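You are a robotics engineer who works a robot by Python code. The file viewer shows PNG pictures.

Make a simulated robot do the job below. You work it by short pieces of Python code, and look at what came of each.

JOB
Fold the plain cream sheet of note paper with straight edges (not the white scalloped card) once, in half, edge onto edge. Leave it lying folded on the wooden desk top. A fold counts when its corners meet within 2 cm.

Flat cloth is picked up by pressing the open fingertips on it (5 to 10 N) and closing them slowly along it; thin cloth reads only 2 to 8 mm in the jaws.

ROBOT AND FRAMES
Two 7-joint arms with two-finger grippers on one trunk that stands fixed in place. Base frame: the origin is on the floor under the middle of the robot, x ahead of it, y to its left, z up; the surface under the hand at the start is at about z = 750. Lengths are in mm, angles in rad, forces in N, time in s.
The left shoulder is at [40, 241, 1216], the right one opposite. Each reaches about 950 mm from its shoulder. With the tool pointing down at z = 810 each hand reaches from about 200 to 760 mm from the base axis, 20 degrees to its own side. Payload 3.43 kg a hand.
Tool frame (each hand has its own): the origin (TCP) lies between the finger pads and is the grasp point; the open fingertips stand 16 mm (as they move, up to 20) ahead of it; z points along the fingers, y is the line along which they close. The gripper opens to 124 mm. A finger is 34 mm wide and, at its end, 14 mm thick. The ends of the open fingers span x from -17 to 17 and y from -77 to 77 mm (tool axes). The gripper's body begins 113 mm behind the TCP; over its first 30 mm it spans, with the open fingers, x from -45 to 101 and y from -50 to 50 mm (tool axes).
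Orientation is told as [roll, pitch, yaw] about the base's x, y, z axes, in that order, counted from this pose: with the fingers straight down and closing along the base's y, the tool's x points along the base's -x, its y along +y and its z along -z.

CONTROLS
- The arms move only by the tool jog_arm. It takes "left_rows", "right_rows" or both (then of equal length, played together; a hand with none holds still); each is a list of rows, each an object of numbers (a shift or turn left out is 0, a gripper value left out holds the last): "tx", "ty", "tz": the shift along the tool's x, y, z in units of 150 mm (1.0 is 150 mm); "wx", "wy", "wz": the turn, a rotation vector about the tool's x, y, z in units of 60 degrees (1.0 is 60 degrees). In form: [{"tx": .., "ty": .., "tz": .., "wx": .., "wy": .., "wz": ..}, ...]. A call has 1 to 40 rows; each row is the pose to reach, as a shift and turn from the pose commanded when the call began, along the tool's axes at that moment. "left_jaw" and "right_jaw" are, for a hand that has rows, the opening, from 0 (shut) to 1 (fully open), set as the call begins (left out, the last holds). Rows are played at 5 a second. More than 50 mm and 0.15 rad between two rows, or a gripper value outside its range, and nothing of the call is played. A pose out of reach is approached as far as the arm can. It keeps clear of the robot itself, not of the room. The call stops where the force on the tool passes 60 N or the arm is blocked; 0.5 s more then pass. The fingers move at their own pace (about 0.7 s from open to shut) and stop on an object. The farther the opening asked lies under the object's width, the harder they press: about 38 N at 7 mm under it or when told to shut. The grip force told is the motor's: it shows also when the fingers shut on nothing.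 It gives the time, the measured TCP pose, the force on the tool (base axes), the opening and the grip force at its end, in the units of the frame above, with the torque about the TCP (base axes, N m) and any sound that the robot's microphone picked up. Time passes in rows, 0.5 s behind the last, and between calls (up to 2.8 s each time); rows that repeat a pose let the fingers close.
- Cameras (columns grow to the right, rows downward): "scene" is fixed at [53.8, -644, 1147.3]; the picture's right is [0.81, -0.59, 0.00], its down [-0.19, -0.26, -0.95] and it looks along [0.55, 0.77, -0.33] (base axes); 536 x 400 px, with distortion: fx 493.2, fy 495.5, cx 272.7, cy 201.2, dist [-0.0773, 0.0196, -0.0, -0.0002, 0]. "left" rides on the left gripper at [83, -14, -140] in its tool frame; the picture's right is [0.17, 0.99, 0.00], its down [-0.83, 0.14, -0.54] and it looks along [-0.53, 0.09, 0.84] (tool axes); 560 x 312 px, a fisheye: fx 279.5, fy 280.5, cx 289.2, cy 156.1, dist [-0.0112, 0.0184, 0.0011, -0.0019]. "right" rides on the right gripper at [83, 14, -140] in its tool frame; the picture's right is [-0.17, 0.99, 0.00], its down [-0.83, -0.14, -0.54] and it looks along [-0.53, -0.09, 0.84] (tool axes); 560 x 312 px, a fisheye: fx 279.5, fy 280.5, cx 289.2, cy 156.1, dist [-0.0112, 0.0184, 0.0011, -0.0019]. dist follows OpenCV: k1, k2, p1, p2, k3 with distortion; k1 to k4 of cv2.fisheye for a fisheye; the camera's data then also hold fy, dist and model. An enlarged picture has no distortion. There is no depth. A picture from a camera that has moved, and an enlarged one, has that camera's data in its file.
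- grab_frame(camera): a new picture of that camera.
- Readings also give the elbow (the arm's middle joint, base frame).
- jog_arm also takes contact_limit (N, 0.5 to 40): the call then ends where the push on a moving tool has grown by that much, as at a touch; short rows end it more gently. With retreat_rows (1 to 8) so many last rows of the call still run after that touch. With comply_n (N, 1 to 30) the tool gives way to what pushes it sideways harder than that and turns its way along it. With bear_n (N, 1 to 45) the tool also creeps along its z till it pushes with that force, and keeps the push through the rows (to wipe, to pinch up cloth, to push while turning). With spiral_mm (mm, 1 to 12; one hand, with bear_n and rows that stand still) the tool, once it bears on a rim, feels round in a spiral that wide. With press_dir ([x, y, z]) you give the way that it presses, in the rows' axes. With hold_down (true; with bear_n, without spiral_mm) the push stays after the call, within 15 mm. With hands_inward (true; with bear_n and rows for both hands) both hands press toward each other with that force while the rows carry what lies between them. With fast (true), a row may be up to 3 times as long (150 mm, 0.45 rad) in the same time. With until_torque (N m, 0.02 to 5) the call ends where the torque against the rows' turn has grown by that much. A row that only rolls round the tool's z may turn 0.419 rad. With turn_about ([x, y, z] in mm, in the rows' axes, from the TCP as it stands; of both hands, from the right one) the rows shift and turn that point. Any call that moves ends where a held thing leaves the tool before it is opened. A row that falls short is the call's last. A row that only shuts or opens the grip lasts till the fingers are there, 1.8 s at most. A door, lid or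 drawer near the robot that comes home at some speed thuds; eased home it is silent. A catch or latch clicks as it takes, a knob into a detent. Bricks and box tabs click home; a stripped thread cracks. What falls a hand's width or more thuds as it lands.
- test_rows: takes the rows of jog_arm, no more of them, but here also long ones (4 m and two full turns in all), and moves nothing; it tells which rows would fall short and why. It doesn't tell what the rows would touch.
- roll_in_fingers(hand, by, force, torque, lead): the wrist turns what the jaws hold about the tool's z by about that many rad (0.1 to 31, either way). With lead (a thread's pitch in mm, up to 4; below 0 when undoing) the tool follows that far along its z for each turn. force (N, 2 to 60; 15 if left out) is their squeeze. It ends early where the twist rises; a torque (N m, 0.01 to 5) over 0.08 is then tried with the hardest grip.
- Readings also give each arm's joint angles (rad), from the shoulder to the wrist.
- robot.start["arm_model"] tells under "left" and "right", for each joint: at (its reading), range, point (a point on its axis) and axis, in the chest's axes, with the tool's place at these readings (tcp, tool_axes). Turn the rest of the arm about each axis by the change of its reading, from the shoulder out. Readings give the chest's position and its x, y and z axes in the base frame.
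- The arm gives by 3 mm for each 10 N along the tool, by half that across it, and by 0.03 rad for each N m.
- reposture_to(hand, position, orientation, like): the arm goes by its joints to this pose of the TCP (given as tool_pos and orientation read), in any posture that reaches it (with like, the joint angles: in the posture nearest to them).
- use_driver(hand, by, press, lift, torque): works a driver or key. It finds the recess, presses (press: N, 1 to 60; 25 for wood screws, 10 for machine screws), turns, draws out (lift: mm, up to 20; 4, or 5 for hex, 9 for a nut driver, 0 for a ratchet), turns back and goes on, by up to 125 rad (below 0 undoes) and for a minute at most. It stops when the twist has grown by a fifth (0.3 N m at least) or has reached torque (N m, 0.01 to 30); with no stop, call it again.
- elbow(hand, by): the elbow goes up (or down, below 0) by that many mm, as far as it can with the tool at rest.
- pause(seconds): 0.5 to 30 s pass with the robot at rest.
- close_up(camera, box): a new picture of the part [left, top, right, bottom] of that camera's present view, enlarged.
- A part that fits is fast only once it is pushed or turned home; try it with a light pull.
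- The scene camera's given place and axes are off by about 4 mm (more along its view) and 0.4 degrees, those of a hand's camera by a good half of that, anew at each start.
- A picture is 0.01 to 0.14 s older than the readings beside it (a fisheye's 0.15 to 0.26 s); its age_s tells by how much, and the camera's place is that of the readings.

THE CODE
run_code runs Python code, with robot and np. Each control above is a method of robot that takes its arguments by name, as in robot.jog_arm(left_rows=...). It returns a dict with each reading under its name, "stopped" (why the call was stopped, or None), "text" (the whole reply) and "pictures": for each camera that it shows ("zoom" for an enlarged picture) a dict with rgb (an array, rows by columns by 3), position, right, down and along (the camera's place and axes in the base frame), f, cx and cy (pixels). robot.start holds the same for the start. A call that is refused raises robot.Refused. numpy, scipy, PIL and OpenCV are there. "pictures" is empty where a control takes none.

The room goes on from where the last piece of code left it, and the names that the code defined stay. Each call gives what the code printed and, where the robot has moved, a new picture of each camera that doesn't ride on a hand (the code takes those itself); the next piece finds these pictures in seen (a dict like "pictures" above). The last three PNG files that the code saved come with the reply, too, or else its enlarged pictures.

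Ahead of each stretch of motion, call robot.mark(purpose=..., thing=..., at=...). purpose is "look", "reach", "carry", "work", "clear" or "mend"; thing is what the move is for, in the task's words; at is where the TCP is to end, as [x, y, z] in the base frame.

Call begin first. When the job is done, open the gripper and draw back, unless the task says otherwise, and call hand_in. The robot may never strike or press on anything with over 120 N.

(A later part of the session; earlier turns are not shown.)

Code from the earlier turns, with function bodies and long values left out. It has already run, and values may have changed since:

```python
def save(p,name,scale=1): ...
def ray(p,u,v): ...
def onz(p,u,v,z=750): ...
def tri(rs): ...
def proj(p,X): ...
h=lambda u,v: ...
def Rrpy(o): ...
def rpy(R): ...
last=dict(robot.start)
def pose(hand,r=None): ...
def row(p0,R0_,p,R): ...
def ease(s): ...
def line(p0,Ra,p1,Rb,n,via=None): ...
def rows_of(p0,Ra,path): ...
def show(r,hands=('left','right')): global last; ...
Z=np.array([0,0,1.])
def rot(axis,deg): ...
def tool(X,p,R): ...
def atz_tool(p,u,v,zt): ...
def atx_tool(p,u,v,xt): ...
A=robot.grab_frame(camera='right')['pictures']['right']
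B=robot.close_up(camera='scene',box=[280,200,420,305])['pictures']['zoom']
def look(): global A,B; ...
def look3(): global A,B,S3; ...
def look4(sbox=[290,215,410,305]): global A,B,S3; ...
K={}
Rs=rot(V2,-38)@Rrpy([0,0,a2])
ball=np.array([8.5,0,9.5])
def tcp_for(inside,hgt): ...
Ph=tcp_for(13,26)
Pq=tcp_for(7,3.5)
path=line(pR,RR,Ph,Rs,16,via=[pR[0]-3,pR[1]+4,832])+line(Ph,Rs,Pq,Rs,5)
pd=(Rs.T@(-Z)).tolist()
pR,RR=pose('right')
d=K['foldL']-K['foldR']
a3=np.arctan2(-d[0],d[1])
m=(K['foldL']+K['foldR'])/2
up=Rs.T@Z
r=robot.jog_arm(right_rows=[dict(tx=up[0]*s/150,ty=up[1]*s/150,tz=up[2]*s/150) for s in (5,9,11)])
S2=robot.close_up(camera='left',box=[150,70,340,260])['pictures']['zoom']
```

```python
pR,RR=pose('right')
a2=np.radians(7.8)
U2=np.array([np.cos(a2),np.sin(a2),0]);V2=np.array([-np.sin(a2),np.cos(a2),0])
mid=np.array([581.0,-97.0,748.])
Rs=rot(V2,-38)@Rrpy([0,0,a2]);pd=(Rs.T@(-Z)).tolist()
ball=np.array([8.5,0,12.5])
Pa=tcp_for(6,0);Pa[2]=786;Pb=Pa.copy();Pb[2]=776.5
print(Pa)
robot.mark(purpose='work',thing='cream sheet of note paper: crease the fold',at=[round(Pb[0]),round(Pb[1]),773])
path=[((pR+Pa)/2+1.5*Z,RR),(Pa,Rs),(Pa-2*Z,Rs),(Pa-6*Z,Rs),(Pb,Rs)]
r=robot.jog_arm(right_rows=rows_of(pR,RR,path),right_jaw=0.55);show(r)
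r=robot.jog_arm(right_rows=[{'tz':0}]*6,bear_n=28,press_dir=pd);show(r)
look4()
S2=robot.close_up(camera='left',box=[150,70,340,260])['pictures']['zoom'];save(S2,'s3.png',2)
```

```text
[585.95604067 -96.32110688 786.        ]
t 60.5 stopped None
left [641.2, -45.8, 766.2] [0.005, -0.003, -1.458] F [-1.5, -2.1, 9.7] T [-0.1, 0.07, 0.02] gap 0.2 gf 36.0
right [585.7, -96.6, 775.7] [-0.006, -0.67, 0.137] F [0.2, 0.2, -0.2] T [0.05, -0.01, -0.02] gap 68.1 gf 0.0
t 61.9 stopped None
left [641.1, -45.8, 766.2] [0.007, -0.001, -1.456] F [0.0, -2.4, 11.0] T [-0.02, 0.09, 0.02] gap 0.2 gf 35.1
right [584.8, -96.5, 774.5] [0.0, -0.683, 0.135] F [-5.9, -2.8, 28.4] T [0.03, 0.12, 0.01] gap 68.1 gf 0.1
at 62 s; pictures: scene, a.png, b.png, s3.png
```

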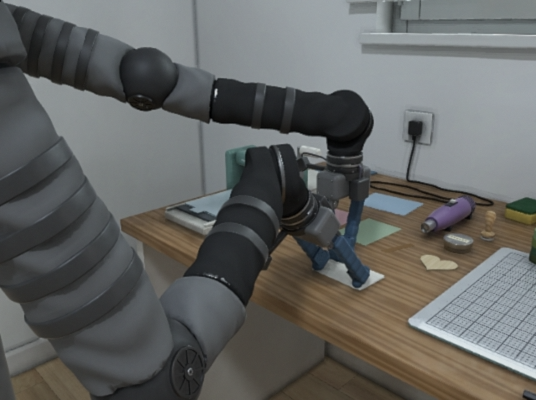

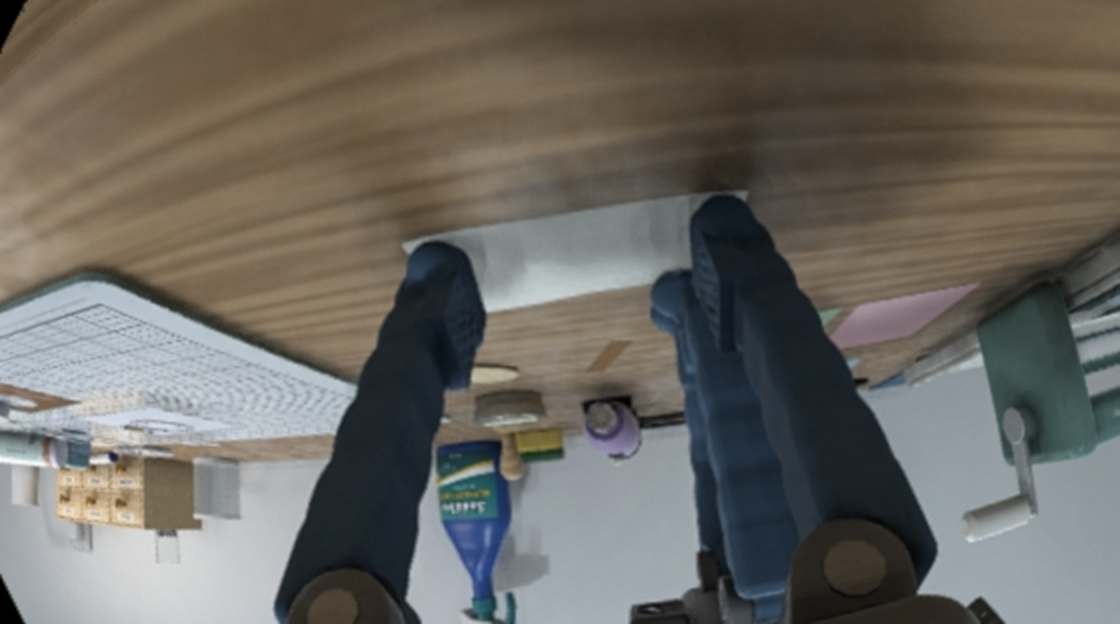

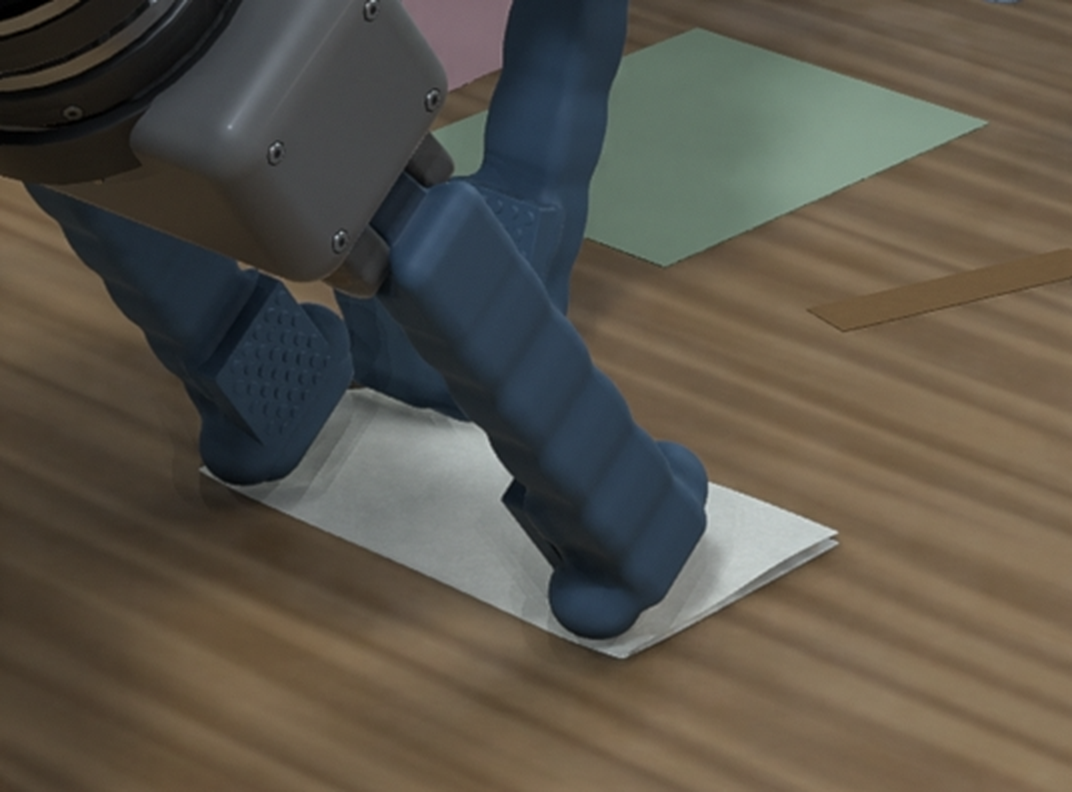

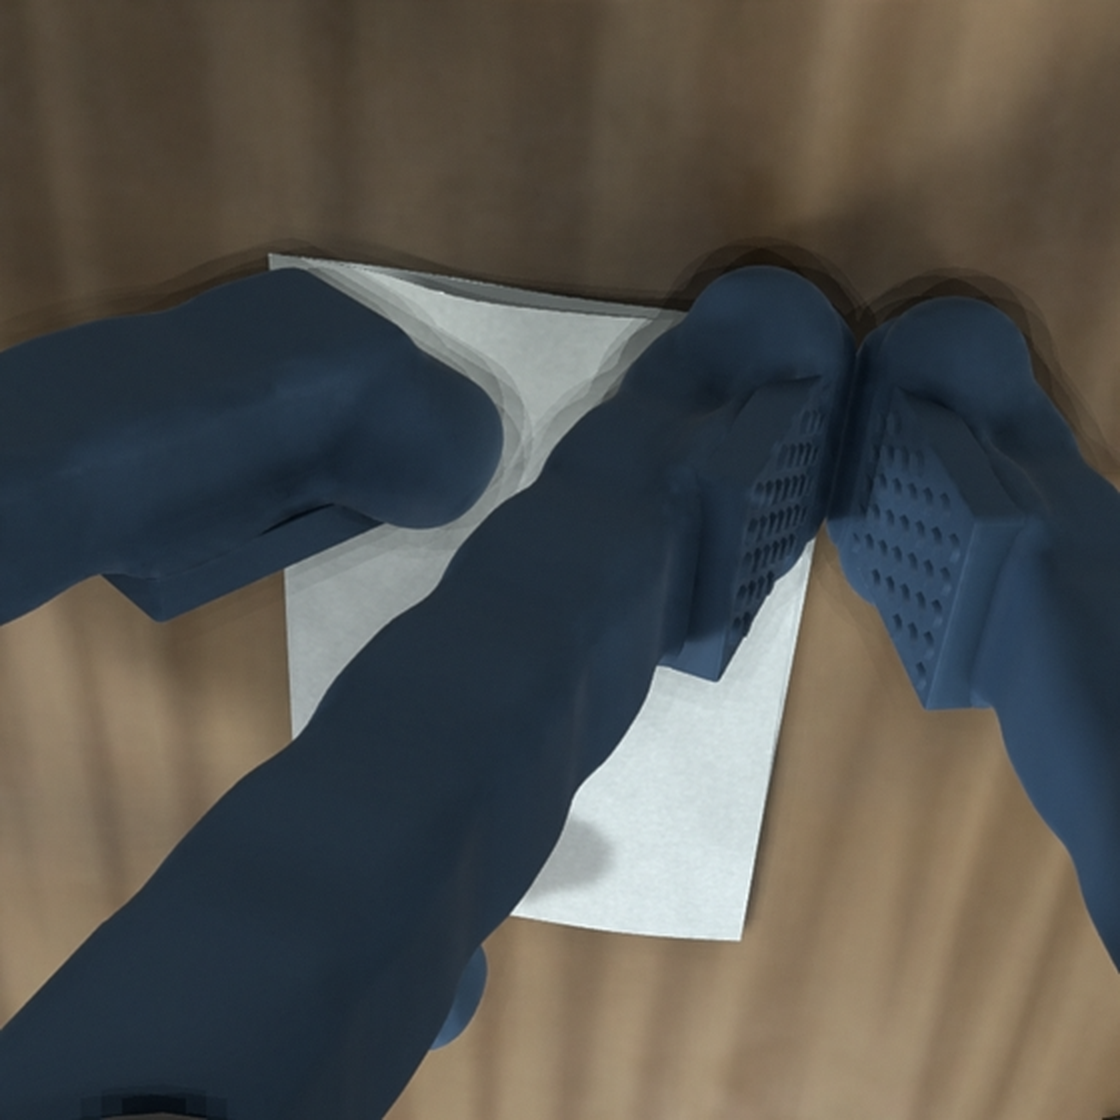

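```python
def vert(R,ss,dv=np.zeros(3)):
    out=[]
    for i,s in enumerate(ss):
        t=R.T@(Z*s+dv*(i+1)/len(ss))/150
        out.append(dict(tx=float(t[0]),ty=float(t[1]),tz=float(t[2])))
    return out
r=robot.jog_arm(right_rows=vert(Rs,(7,15,21)));show(r)
look4()
S2=robot.close_up(camera='scene',box=[335,255,395,300])['pictures']['zoom'];save(S2,'s3.png',2)
```

```text
t 63.3 stopped None
left [641.2, -45.8, 766.2] [0.005, 0.0, -1.456] F [-0.5, -1.7, 9.4] T [-0.06, 0.08, 0.04] gap 0.2 gf 35.7
right [586.4, -94.2, 781.3] [-0.006, -0.67, 0.137] F [-0.5, 0.9, -0.7] T [0.0, -0.05, -0.01] gap 68.1 gf 0.0
at 63 s; pictures: scene, a.png, b.png, s3.png
```

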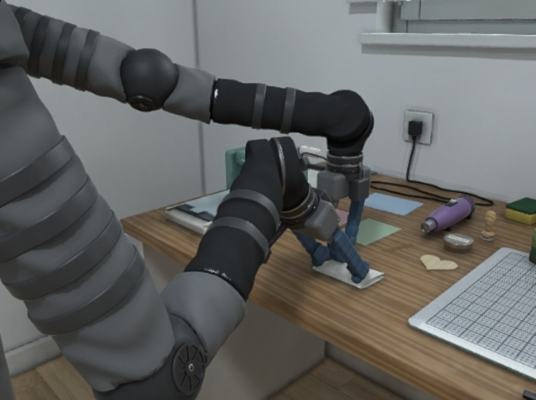

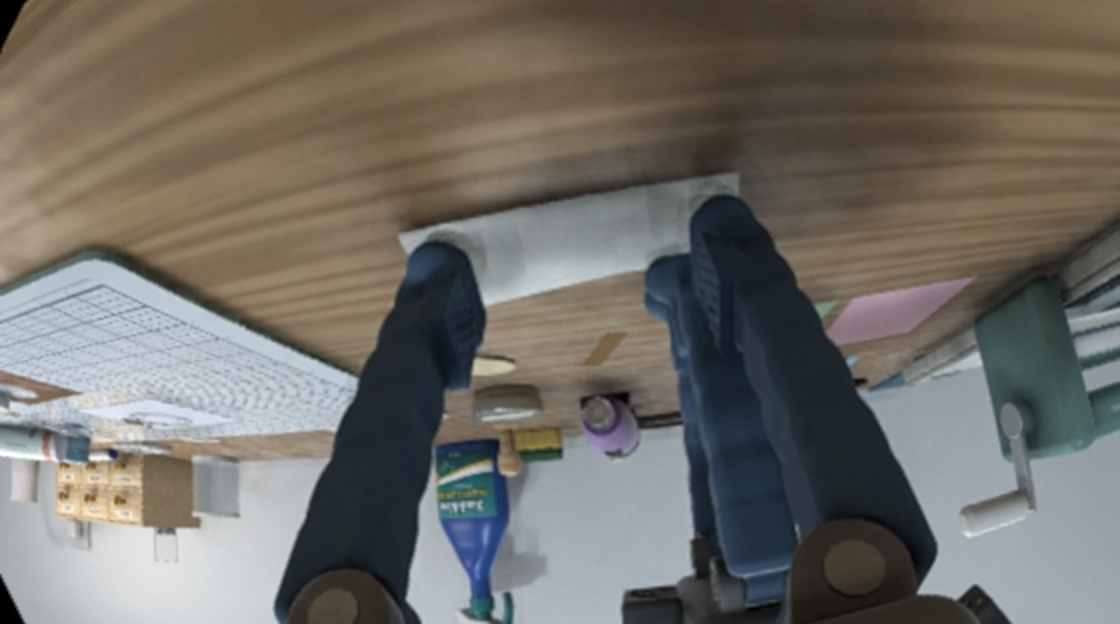

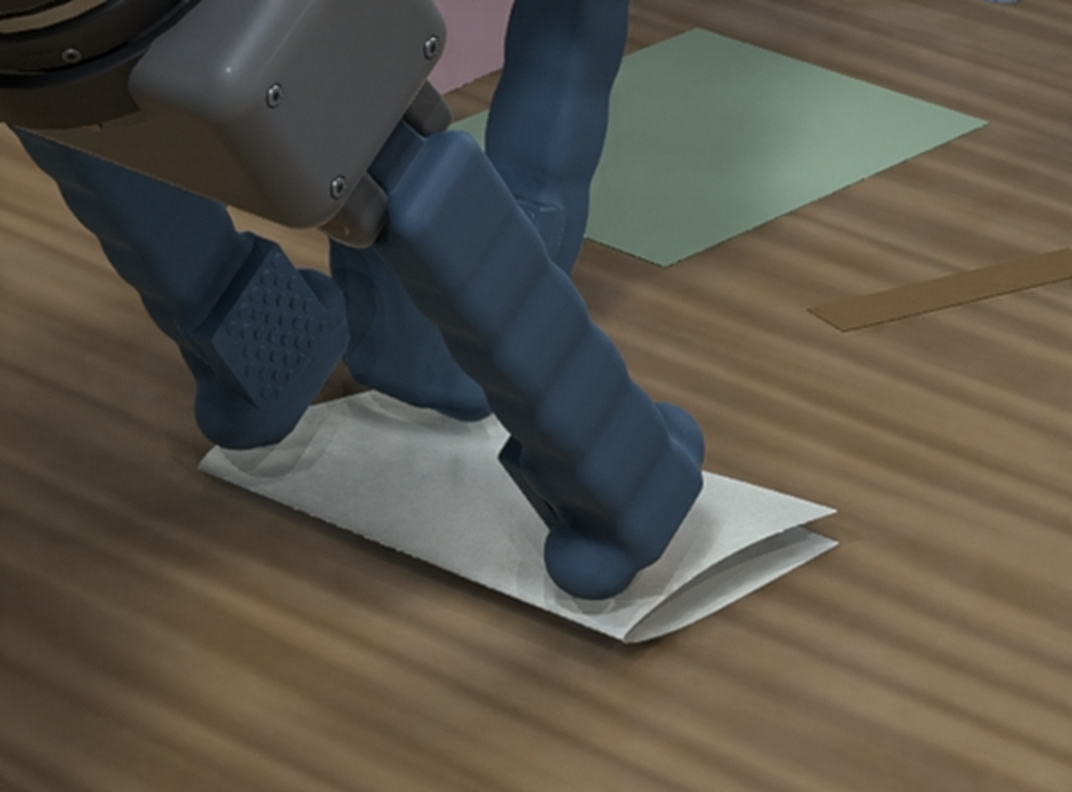

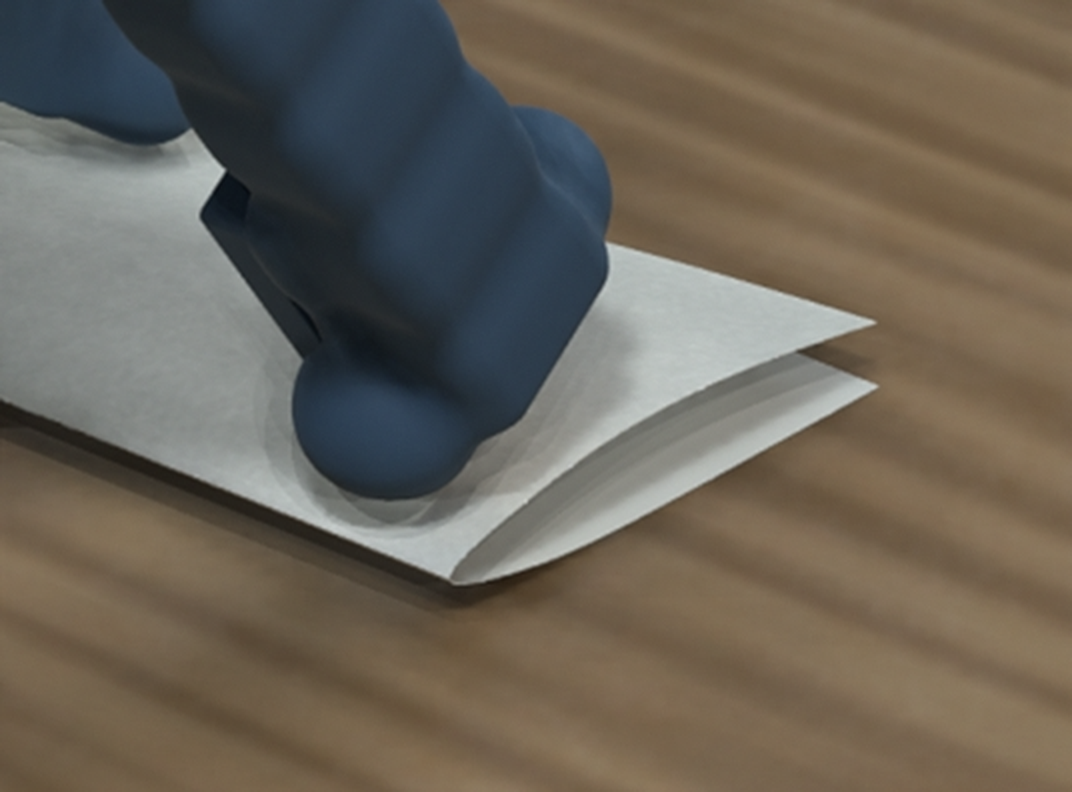

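```python
r=robot.jog_arm(right_rows=vert(Rs,(4,7),-1.5*V2),right_jaw=0.29);show(r)
look4()
S2=robot.close_up(camera='scene',box=[345,265,390,298])['pictures']['zoom'];save(S2,'s3.png',2)
S4=robot.close_up(camera='left',box=[180,90,300,170])['pictures']['zoom'];save(S4,'a.png',2)
```

```text
t 64.4 stopped None
left [641.2, -45.8, 766.2] [0.005, 0.0, -1.456] F [-0.4, -1.9, 10.2] T [-0.06, 0.06, 0.04] gap 0.2 gf 36.0
right [585.5, -97.5, 788.0] [-0.006, -0.67, 0.137] F [0.2, 0.2, -0.3] T [0.0, 0.0, -0.01] gap 36.0 gf 0.1
at 64 s; pictures: scene, b.png, s3.png, a.png
```

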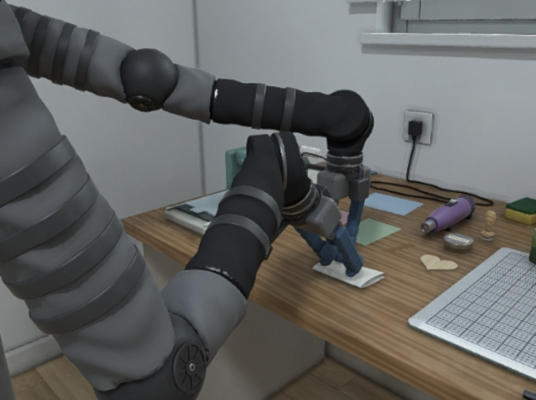

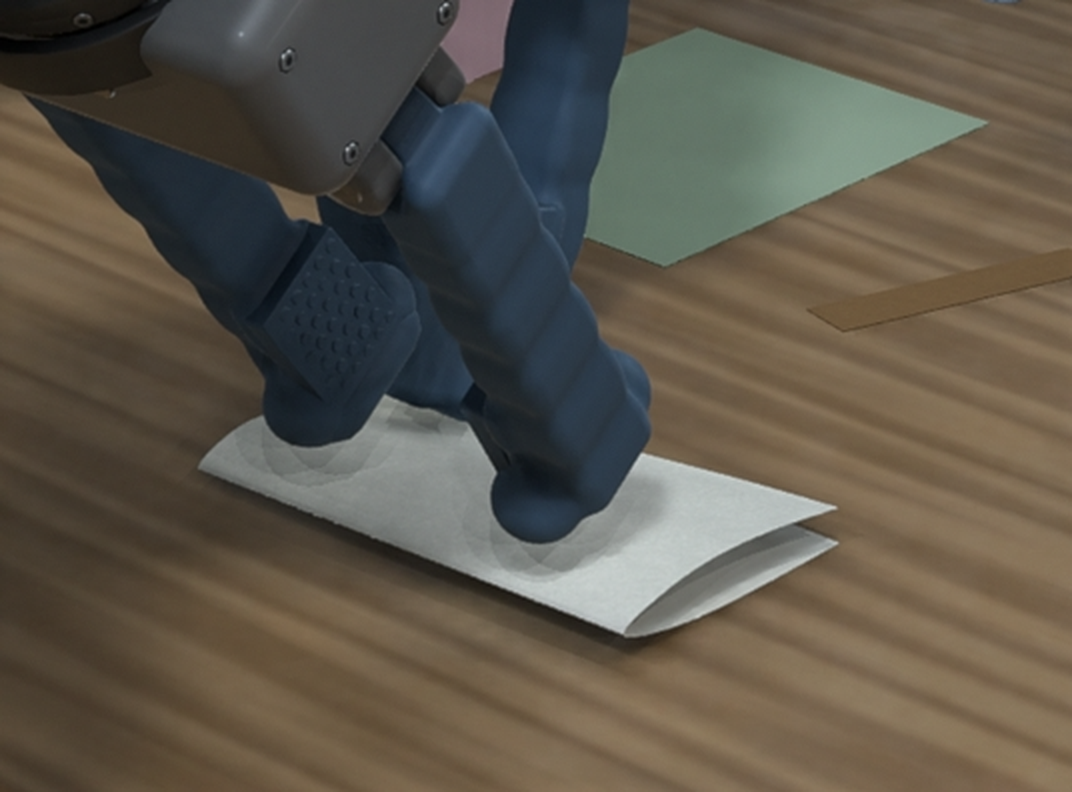

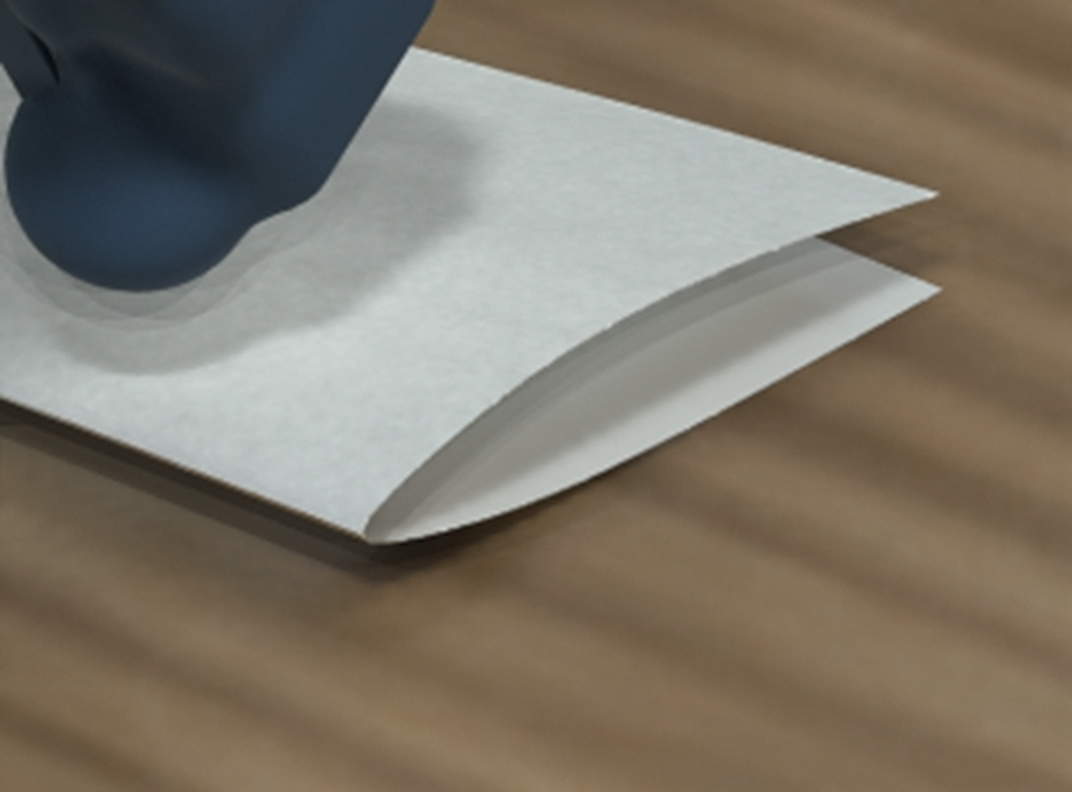

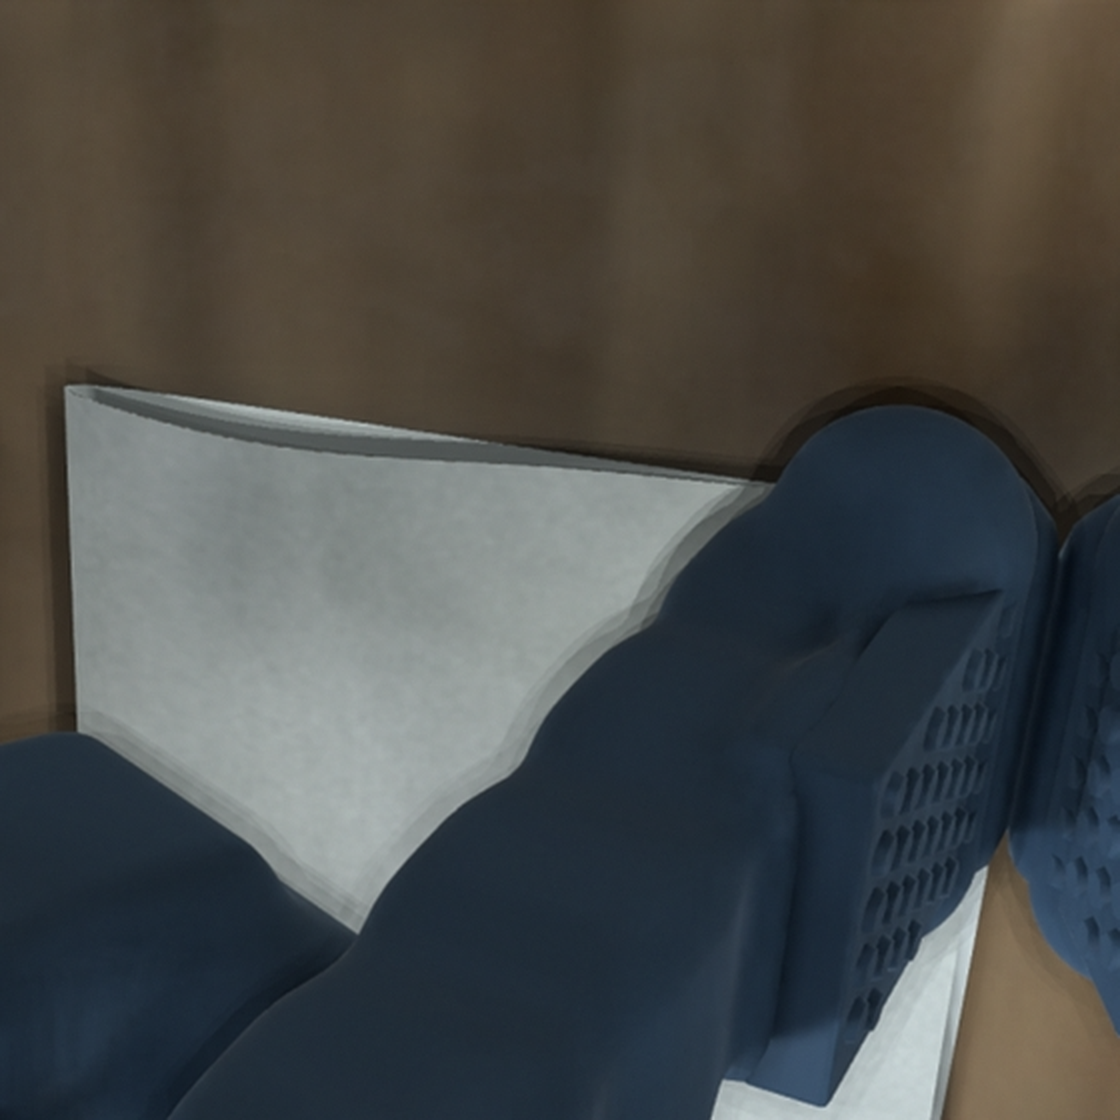

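```python
def profile(p,top,bot):
    b=onz(p,*h(*bot[-1]),747.5)
    def onv(u,v):
        o,d=ray(p,*h(u,v));t=((b-o)@V2)/(d@V2);X=o+t*d;return np.array([(X-b)@U2,X[2]-b[2]])
    for nm,pts in (('top',top),('bot',bot)):
        q=np.array([onv(*x) for x in pts]);d=np.diff(q,axis=0)
        print(nm,q.round(1).tolist(),'slopes',np.degrees(np.arctan2(d[:,1],d[:,0])).round(0))
profile(S2,[(365,536),(400,485),(480,412),(560,356),(640,310),(720,272),(815,234),(938,194)],[(365,538),(390,544),(450,534),(530,510),(620,464),(750,393),(850,339),(941,289)])
```

```text
top [[-70.0, 6.5], [-66.3, 9.0], [-57.3, 11.3], [-48.1, 12.3], [-38.6, 12.4], [-28.9, 11.9], [-17.1, 10.7], [-1.5, 8.3]] slopes [34. 14.  6.  1. -3. -6. -9.]
bot [[-70.0, 6.3], [-67.0, 4.7], [-59.9, 2.8], [-50.4, 1.0], [-39.7, 0.6], [-23.9, 0.4], [-11.5, 0.1], [-0.0, 0.0]] slopes [-28. -15. -10.  -2.  -1.  -1.  -1.]
at 64 s; pictures: none, as the robot has not moved
```

```python
pR,RR=pose('right')
robot.mark(purpose='work',thing='cream sheet of note paper: crease the fold',at=[586,-97,773])
r=robot.jog_arm(right_rows=vert(Rs,(-5,-10,-13.5),0.5*U2));show(r,['right'])
r=robot.jog_arm(right_rows=[{'tz':0}]*10,bear_n=35,press_dir=pd);show(r,['right'])
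S1=robot.close_up(camera='scene',box=[290,215,410,305])['pictures']['zoom'];save(S1,'a.png',2)
r=robot.jog_arm(right_rows=vert(Rs,(10,20,27,30)));show(r)
B=robot.close_up(camera='scene',box=[290,215,410,305])['pictures']['zoom'];save(B,'b.png',2)
S2=robot.close_up(camera='scene',box=[345,265,390,298])['pictures']['zoom'];save(S2,'s3.png',2)
```

```text
t 65.4 stopped None
right [587.4, -95.8, 775.0] [-0.006, -0.67, 0.137] F [-0.9, 0.8, 0.1] T [0.0, 0.04, 0.02] gap 36.0 gf 0.0
t 67.6 stopped None
right [587.0, -97.0, 773.3] [-0.004, -0.686, 0.136] F [-5.3, -3.8, 34.7] T [-0.02, 0.15, 0.0] gap 36.0 gf 0.1
t 68.9 stopped None
left [641.1, -45.7, 766.2] [0.007, -0.001, -1.457] F [-2.1, -1.5, 10.1] T [-0.04, 0.13, -0.02] gap 0.2 gf 35.5
right [585.8, -97.9, 785.4] [-0.006, -0.669, 0.138] F [0.0, 0.2, 0.1] T [0.02, -0.01, -0.01] gap 36.0 gf 0.0
at 69 s; pictures: scene, a.png, b.png, s3.png
```

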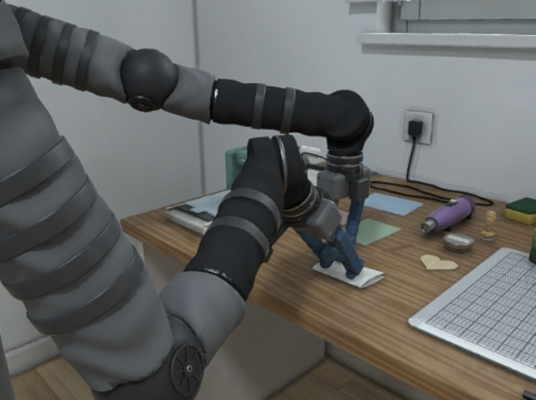

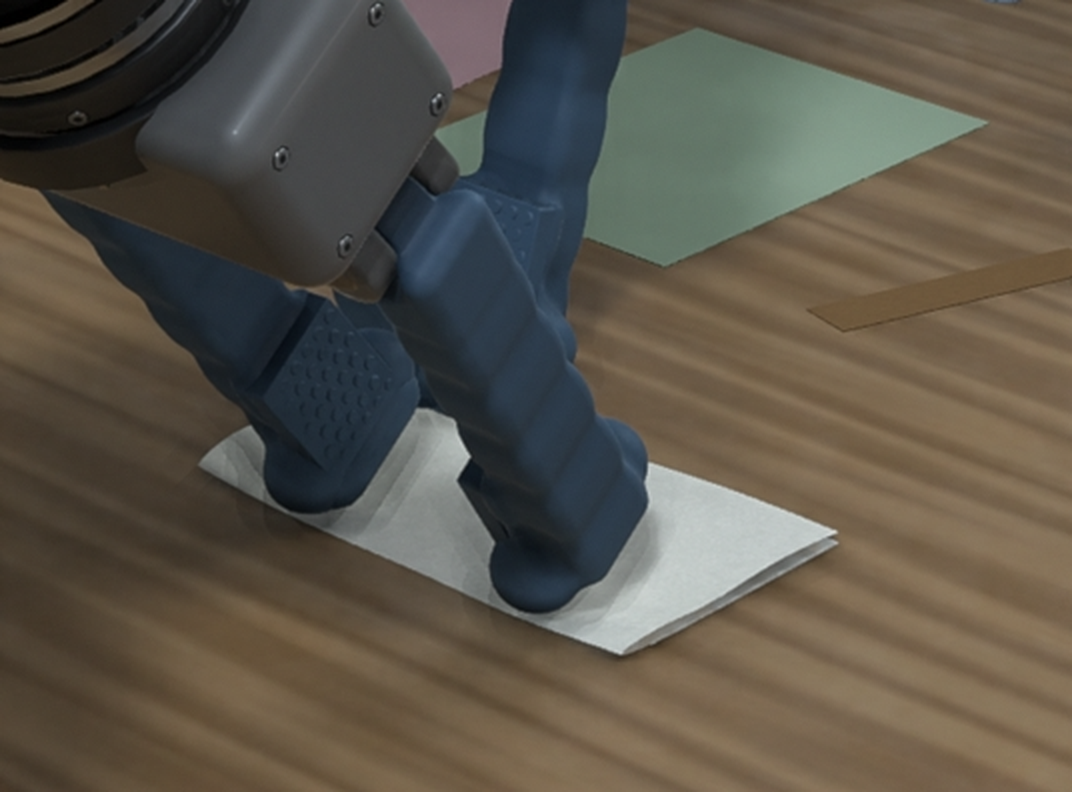

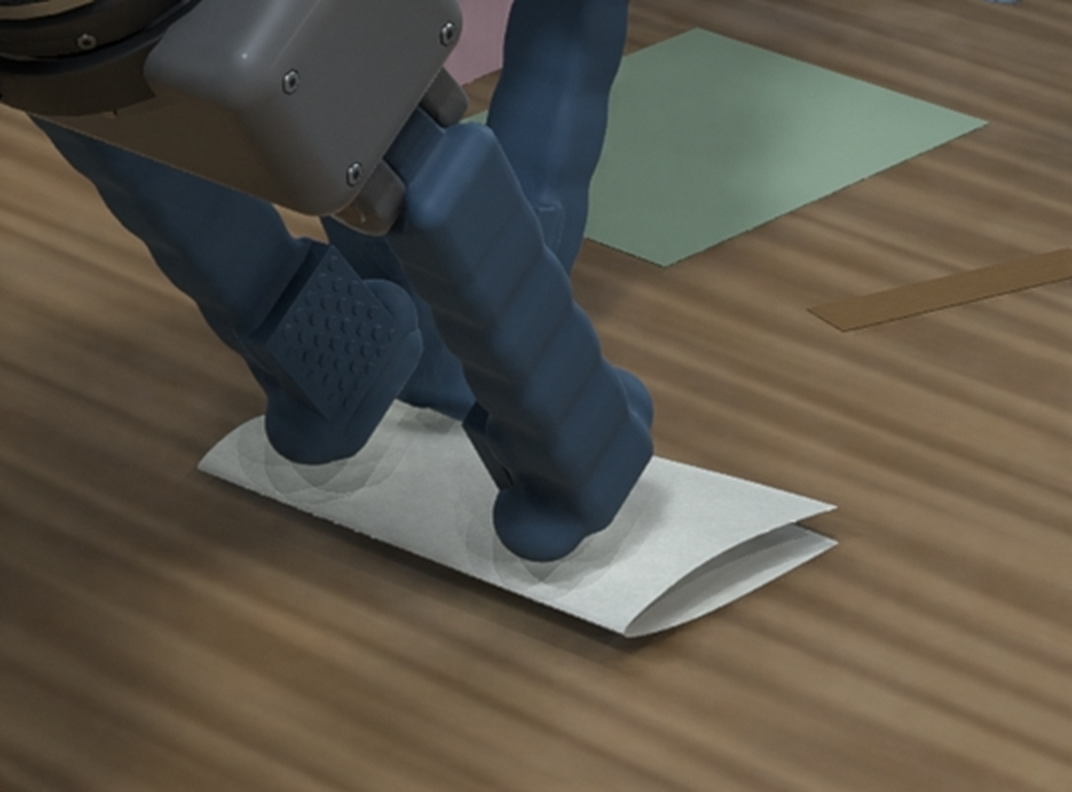

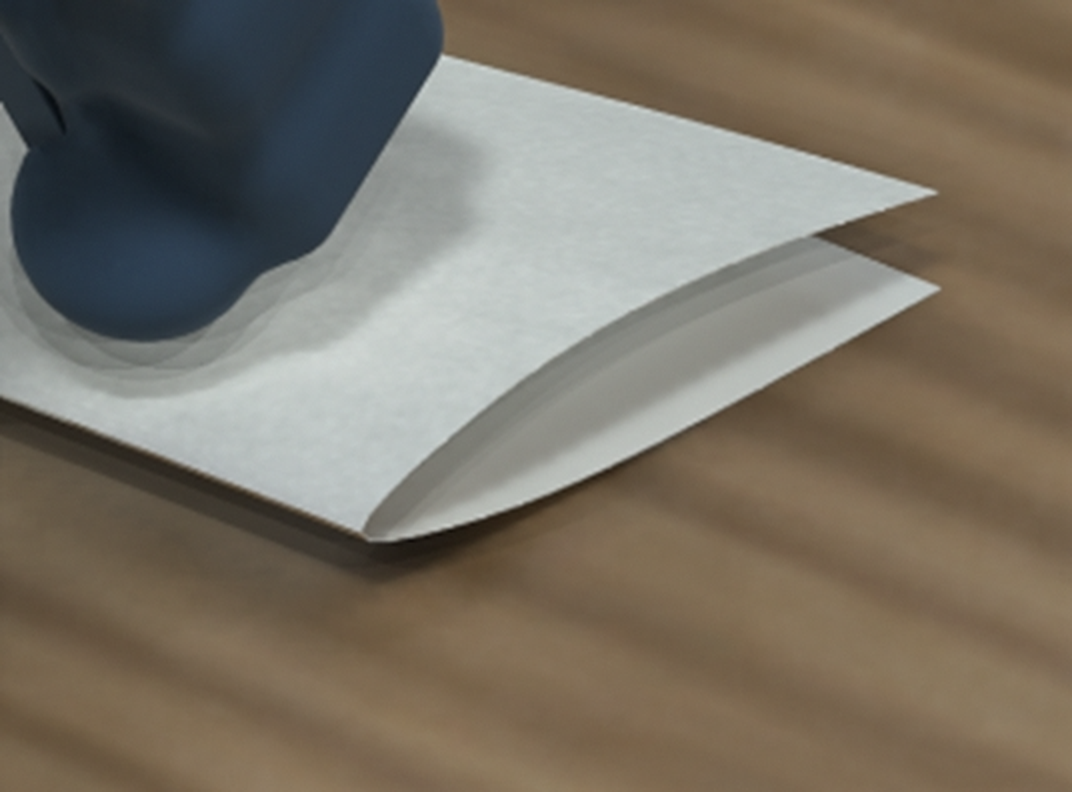

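```python
pL,RL=pose('left')
robot.mark(purpose='clear',thing='cream sheet of note paper',at=[641,-46,790])
r=robot.jog_arm(left_rows=vert(RL,(3,7,12,18,24,28)));show(r)
B=robot.close_up(camera='scene',box=[290,215,410,305])['pictures']['zoom'];save(B,'b.png',2)
S2=robot.close_up(camera='scene',box=[340,255,395,296])['pictures']['zoom'];save(S2,'s3.png',2)
S4=robot.close_up(camera='left',box=[170,70,340,240])['pictures']['zoom'];save(S4,'a.png',2)
```

```text
t 70.5 stopped None
left [641.9, -44.6, 789.6] [0.007, 0.0, -1.455] F [-0.6, -0.4, -0.6] T [-0.01, 0.01, 0.0] gap 0.2 gf 35.5
right [586.1, -97.7, 785.6] [-0.006, -0.669, 0.138] F [-0.2, 0.4, 0.7] T [0.02, 0.0, -0.02] gap 36.0 gf 0.0
at 71 s; pictures: scene, b.png, s3.png, a.png
```

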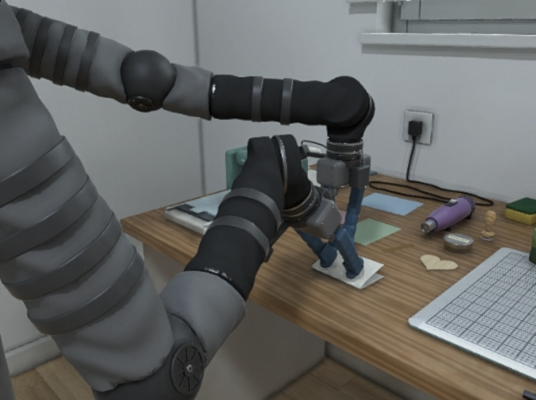

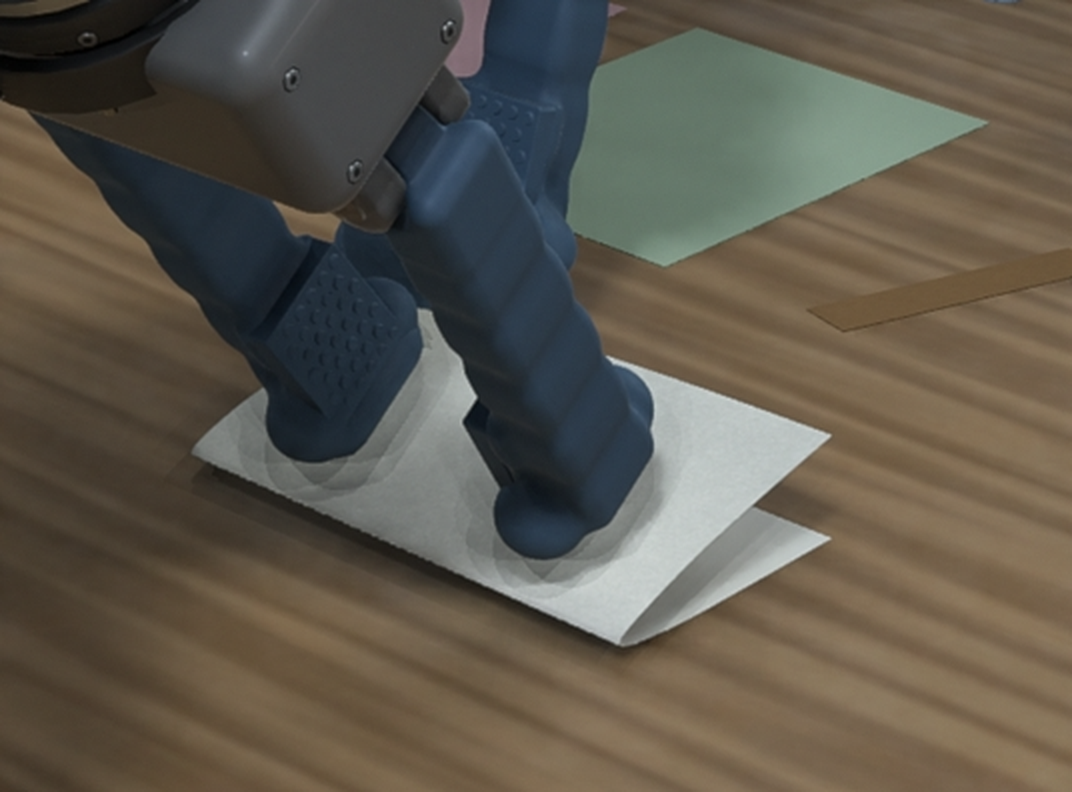

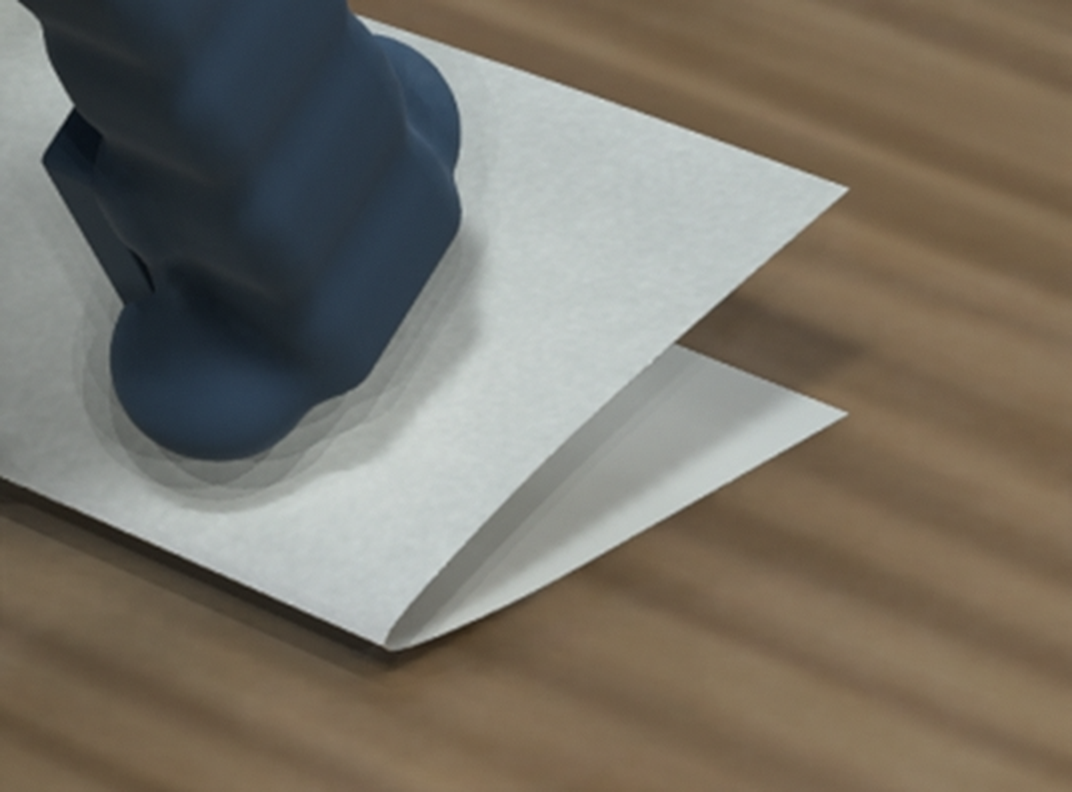

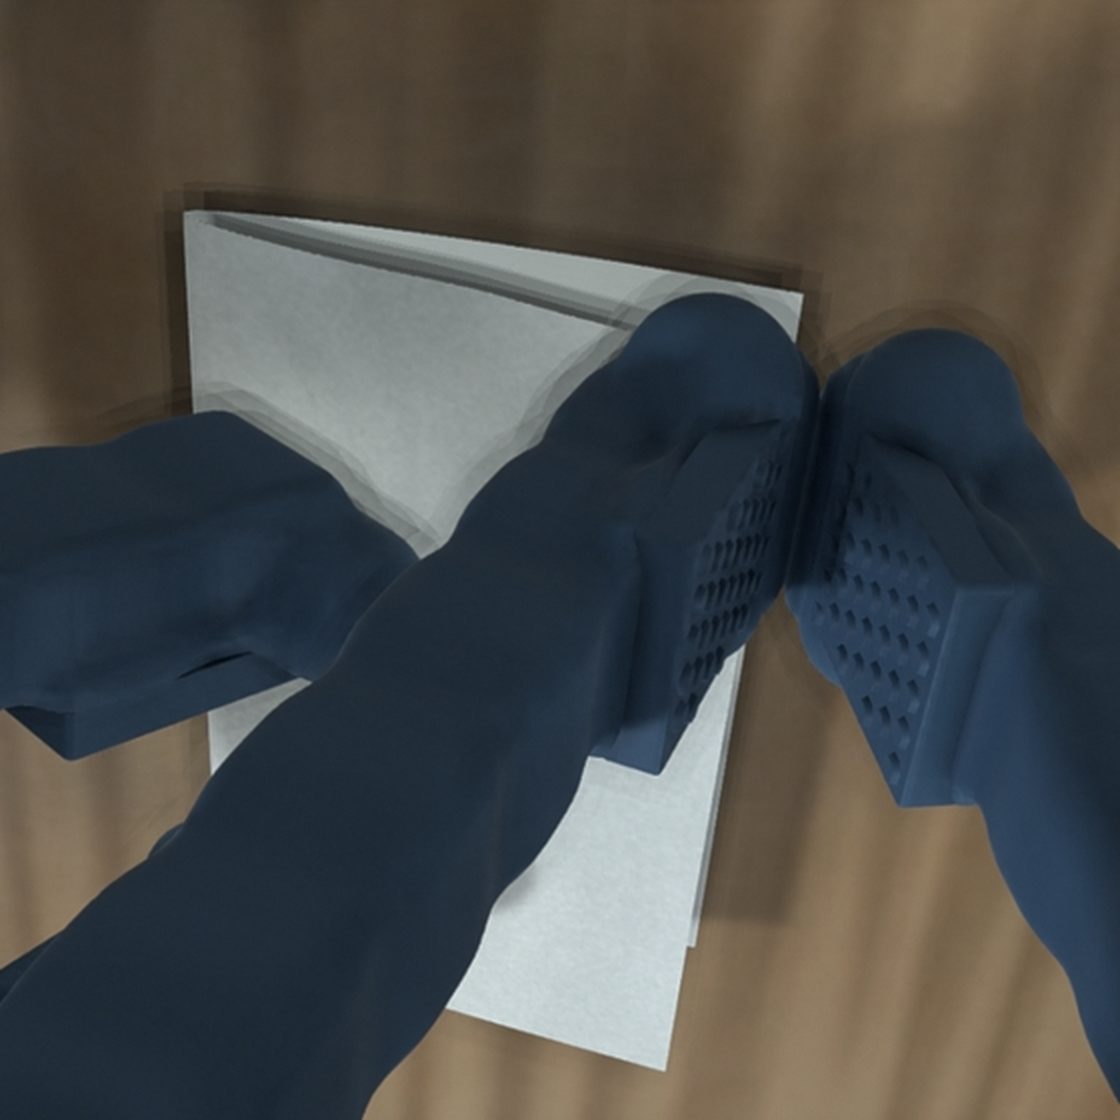

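```python
profile(S2,[(385,641),(420,590),(480,525),(560,443),(660,353),(750,273),(849,187)],[(385,642),(398,650),(450,630),(520,596),(620,541),(740,474),(848,413)])
print('topR',tri([ray(S2,*h(849,187)),ray(S4,*h(665,1071))]),'botR',tri([ray(S2,*h(848,413)),ray(S4,*h(695,946))]))
print('botL',onz(S4,*h(803,294),748),'foldL',onz(S4,*h(185,211),751))
S5=robot.close_up(camera='right',box=[190,70,400,190])['pictures']['zoom'];save(S5,'a.png',2)
S6=robot.close_up(camera='scene',box=[310,235,360,272])['pictures']['zoom'];save(S6,'b.png',2)
```

```text
top [[-69.0, 3.4], [-64.4, 6.5], [-56.2, 9.7], [-45.1, 13.5], [-30.8, 17.0], [-17.6, 20.2], [-2.9, 23.5]] slopes [34. 21. 19. 14. 14. 13.]
bot [[-69.0, 3.3], [-67.1, 1.8], [-59.6, 0.8], [-49.5, 0.3], [-34.8, 0.1], [-16.7, 0.0], [0.0, 0.0]] slopes [-38.  -7.  -3.  -1.  -0.  -0.]
topR (array([ 652.04150852, -141.9201953 ,  771.60139873]), [0.08938481268360893, 0.08938481268358525]) botR (array([ 655.06935229, -141.33472121,  747.93665555]), [0.04817236546465398, 0.04817236546472375])
botL [641.45018983 -36.78933661 748.        ] foldL [572.965025   -44.77426369 751.        ]
at 71 s; pictures: a.png, b.png
```

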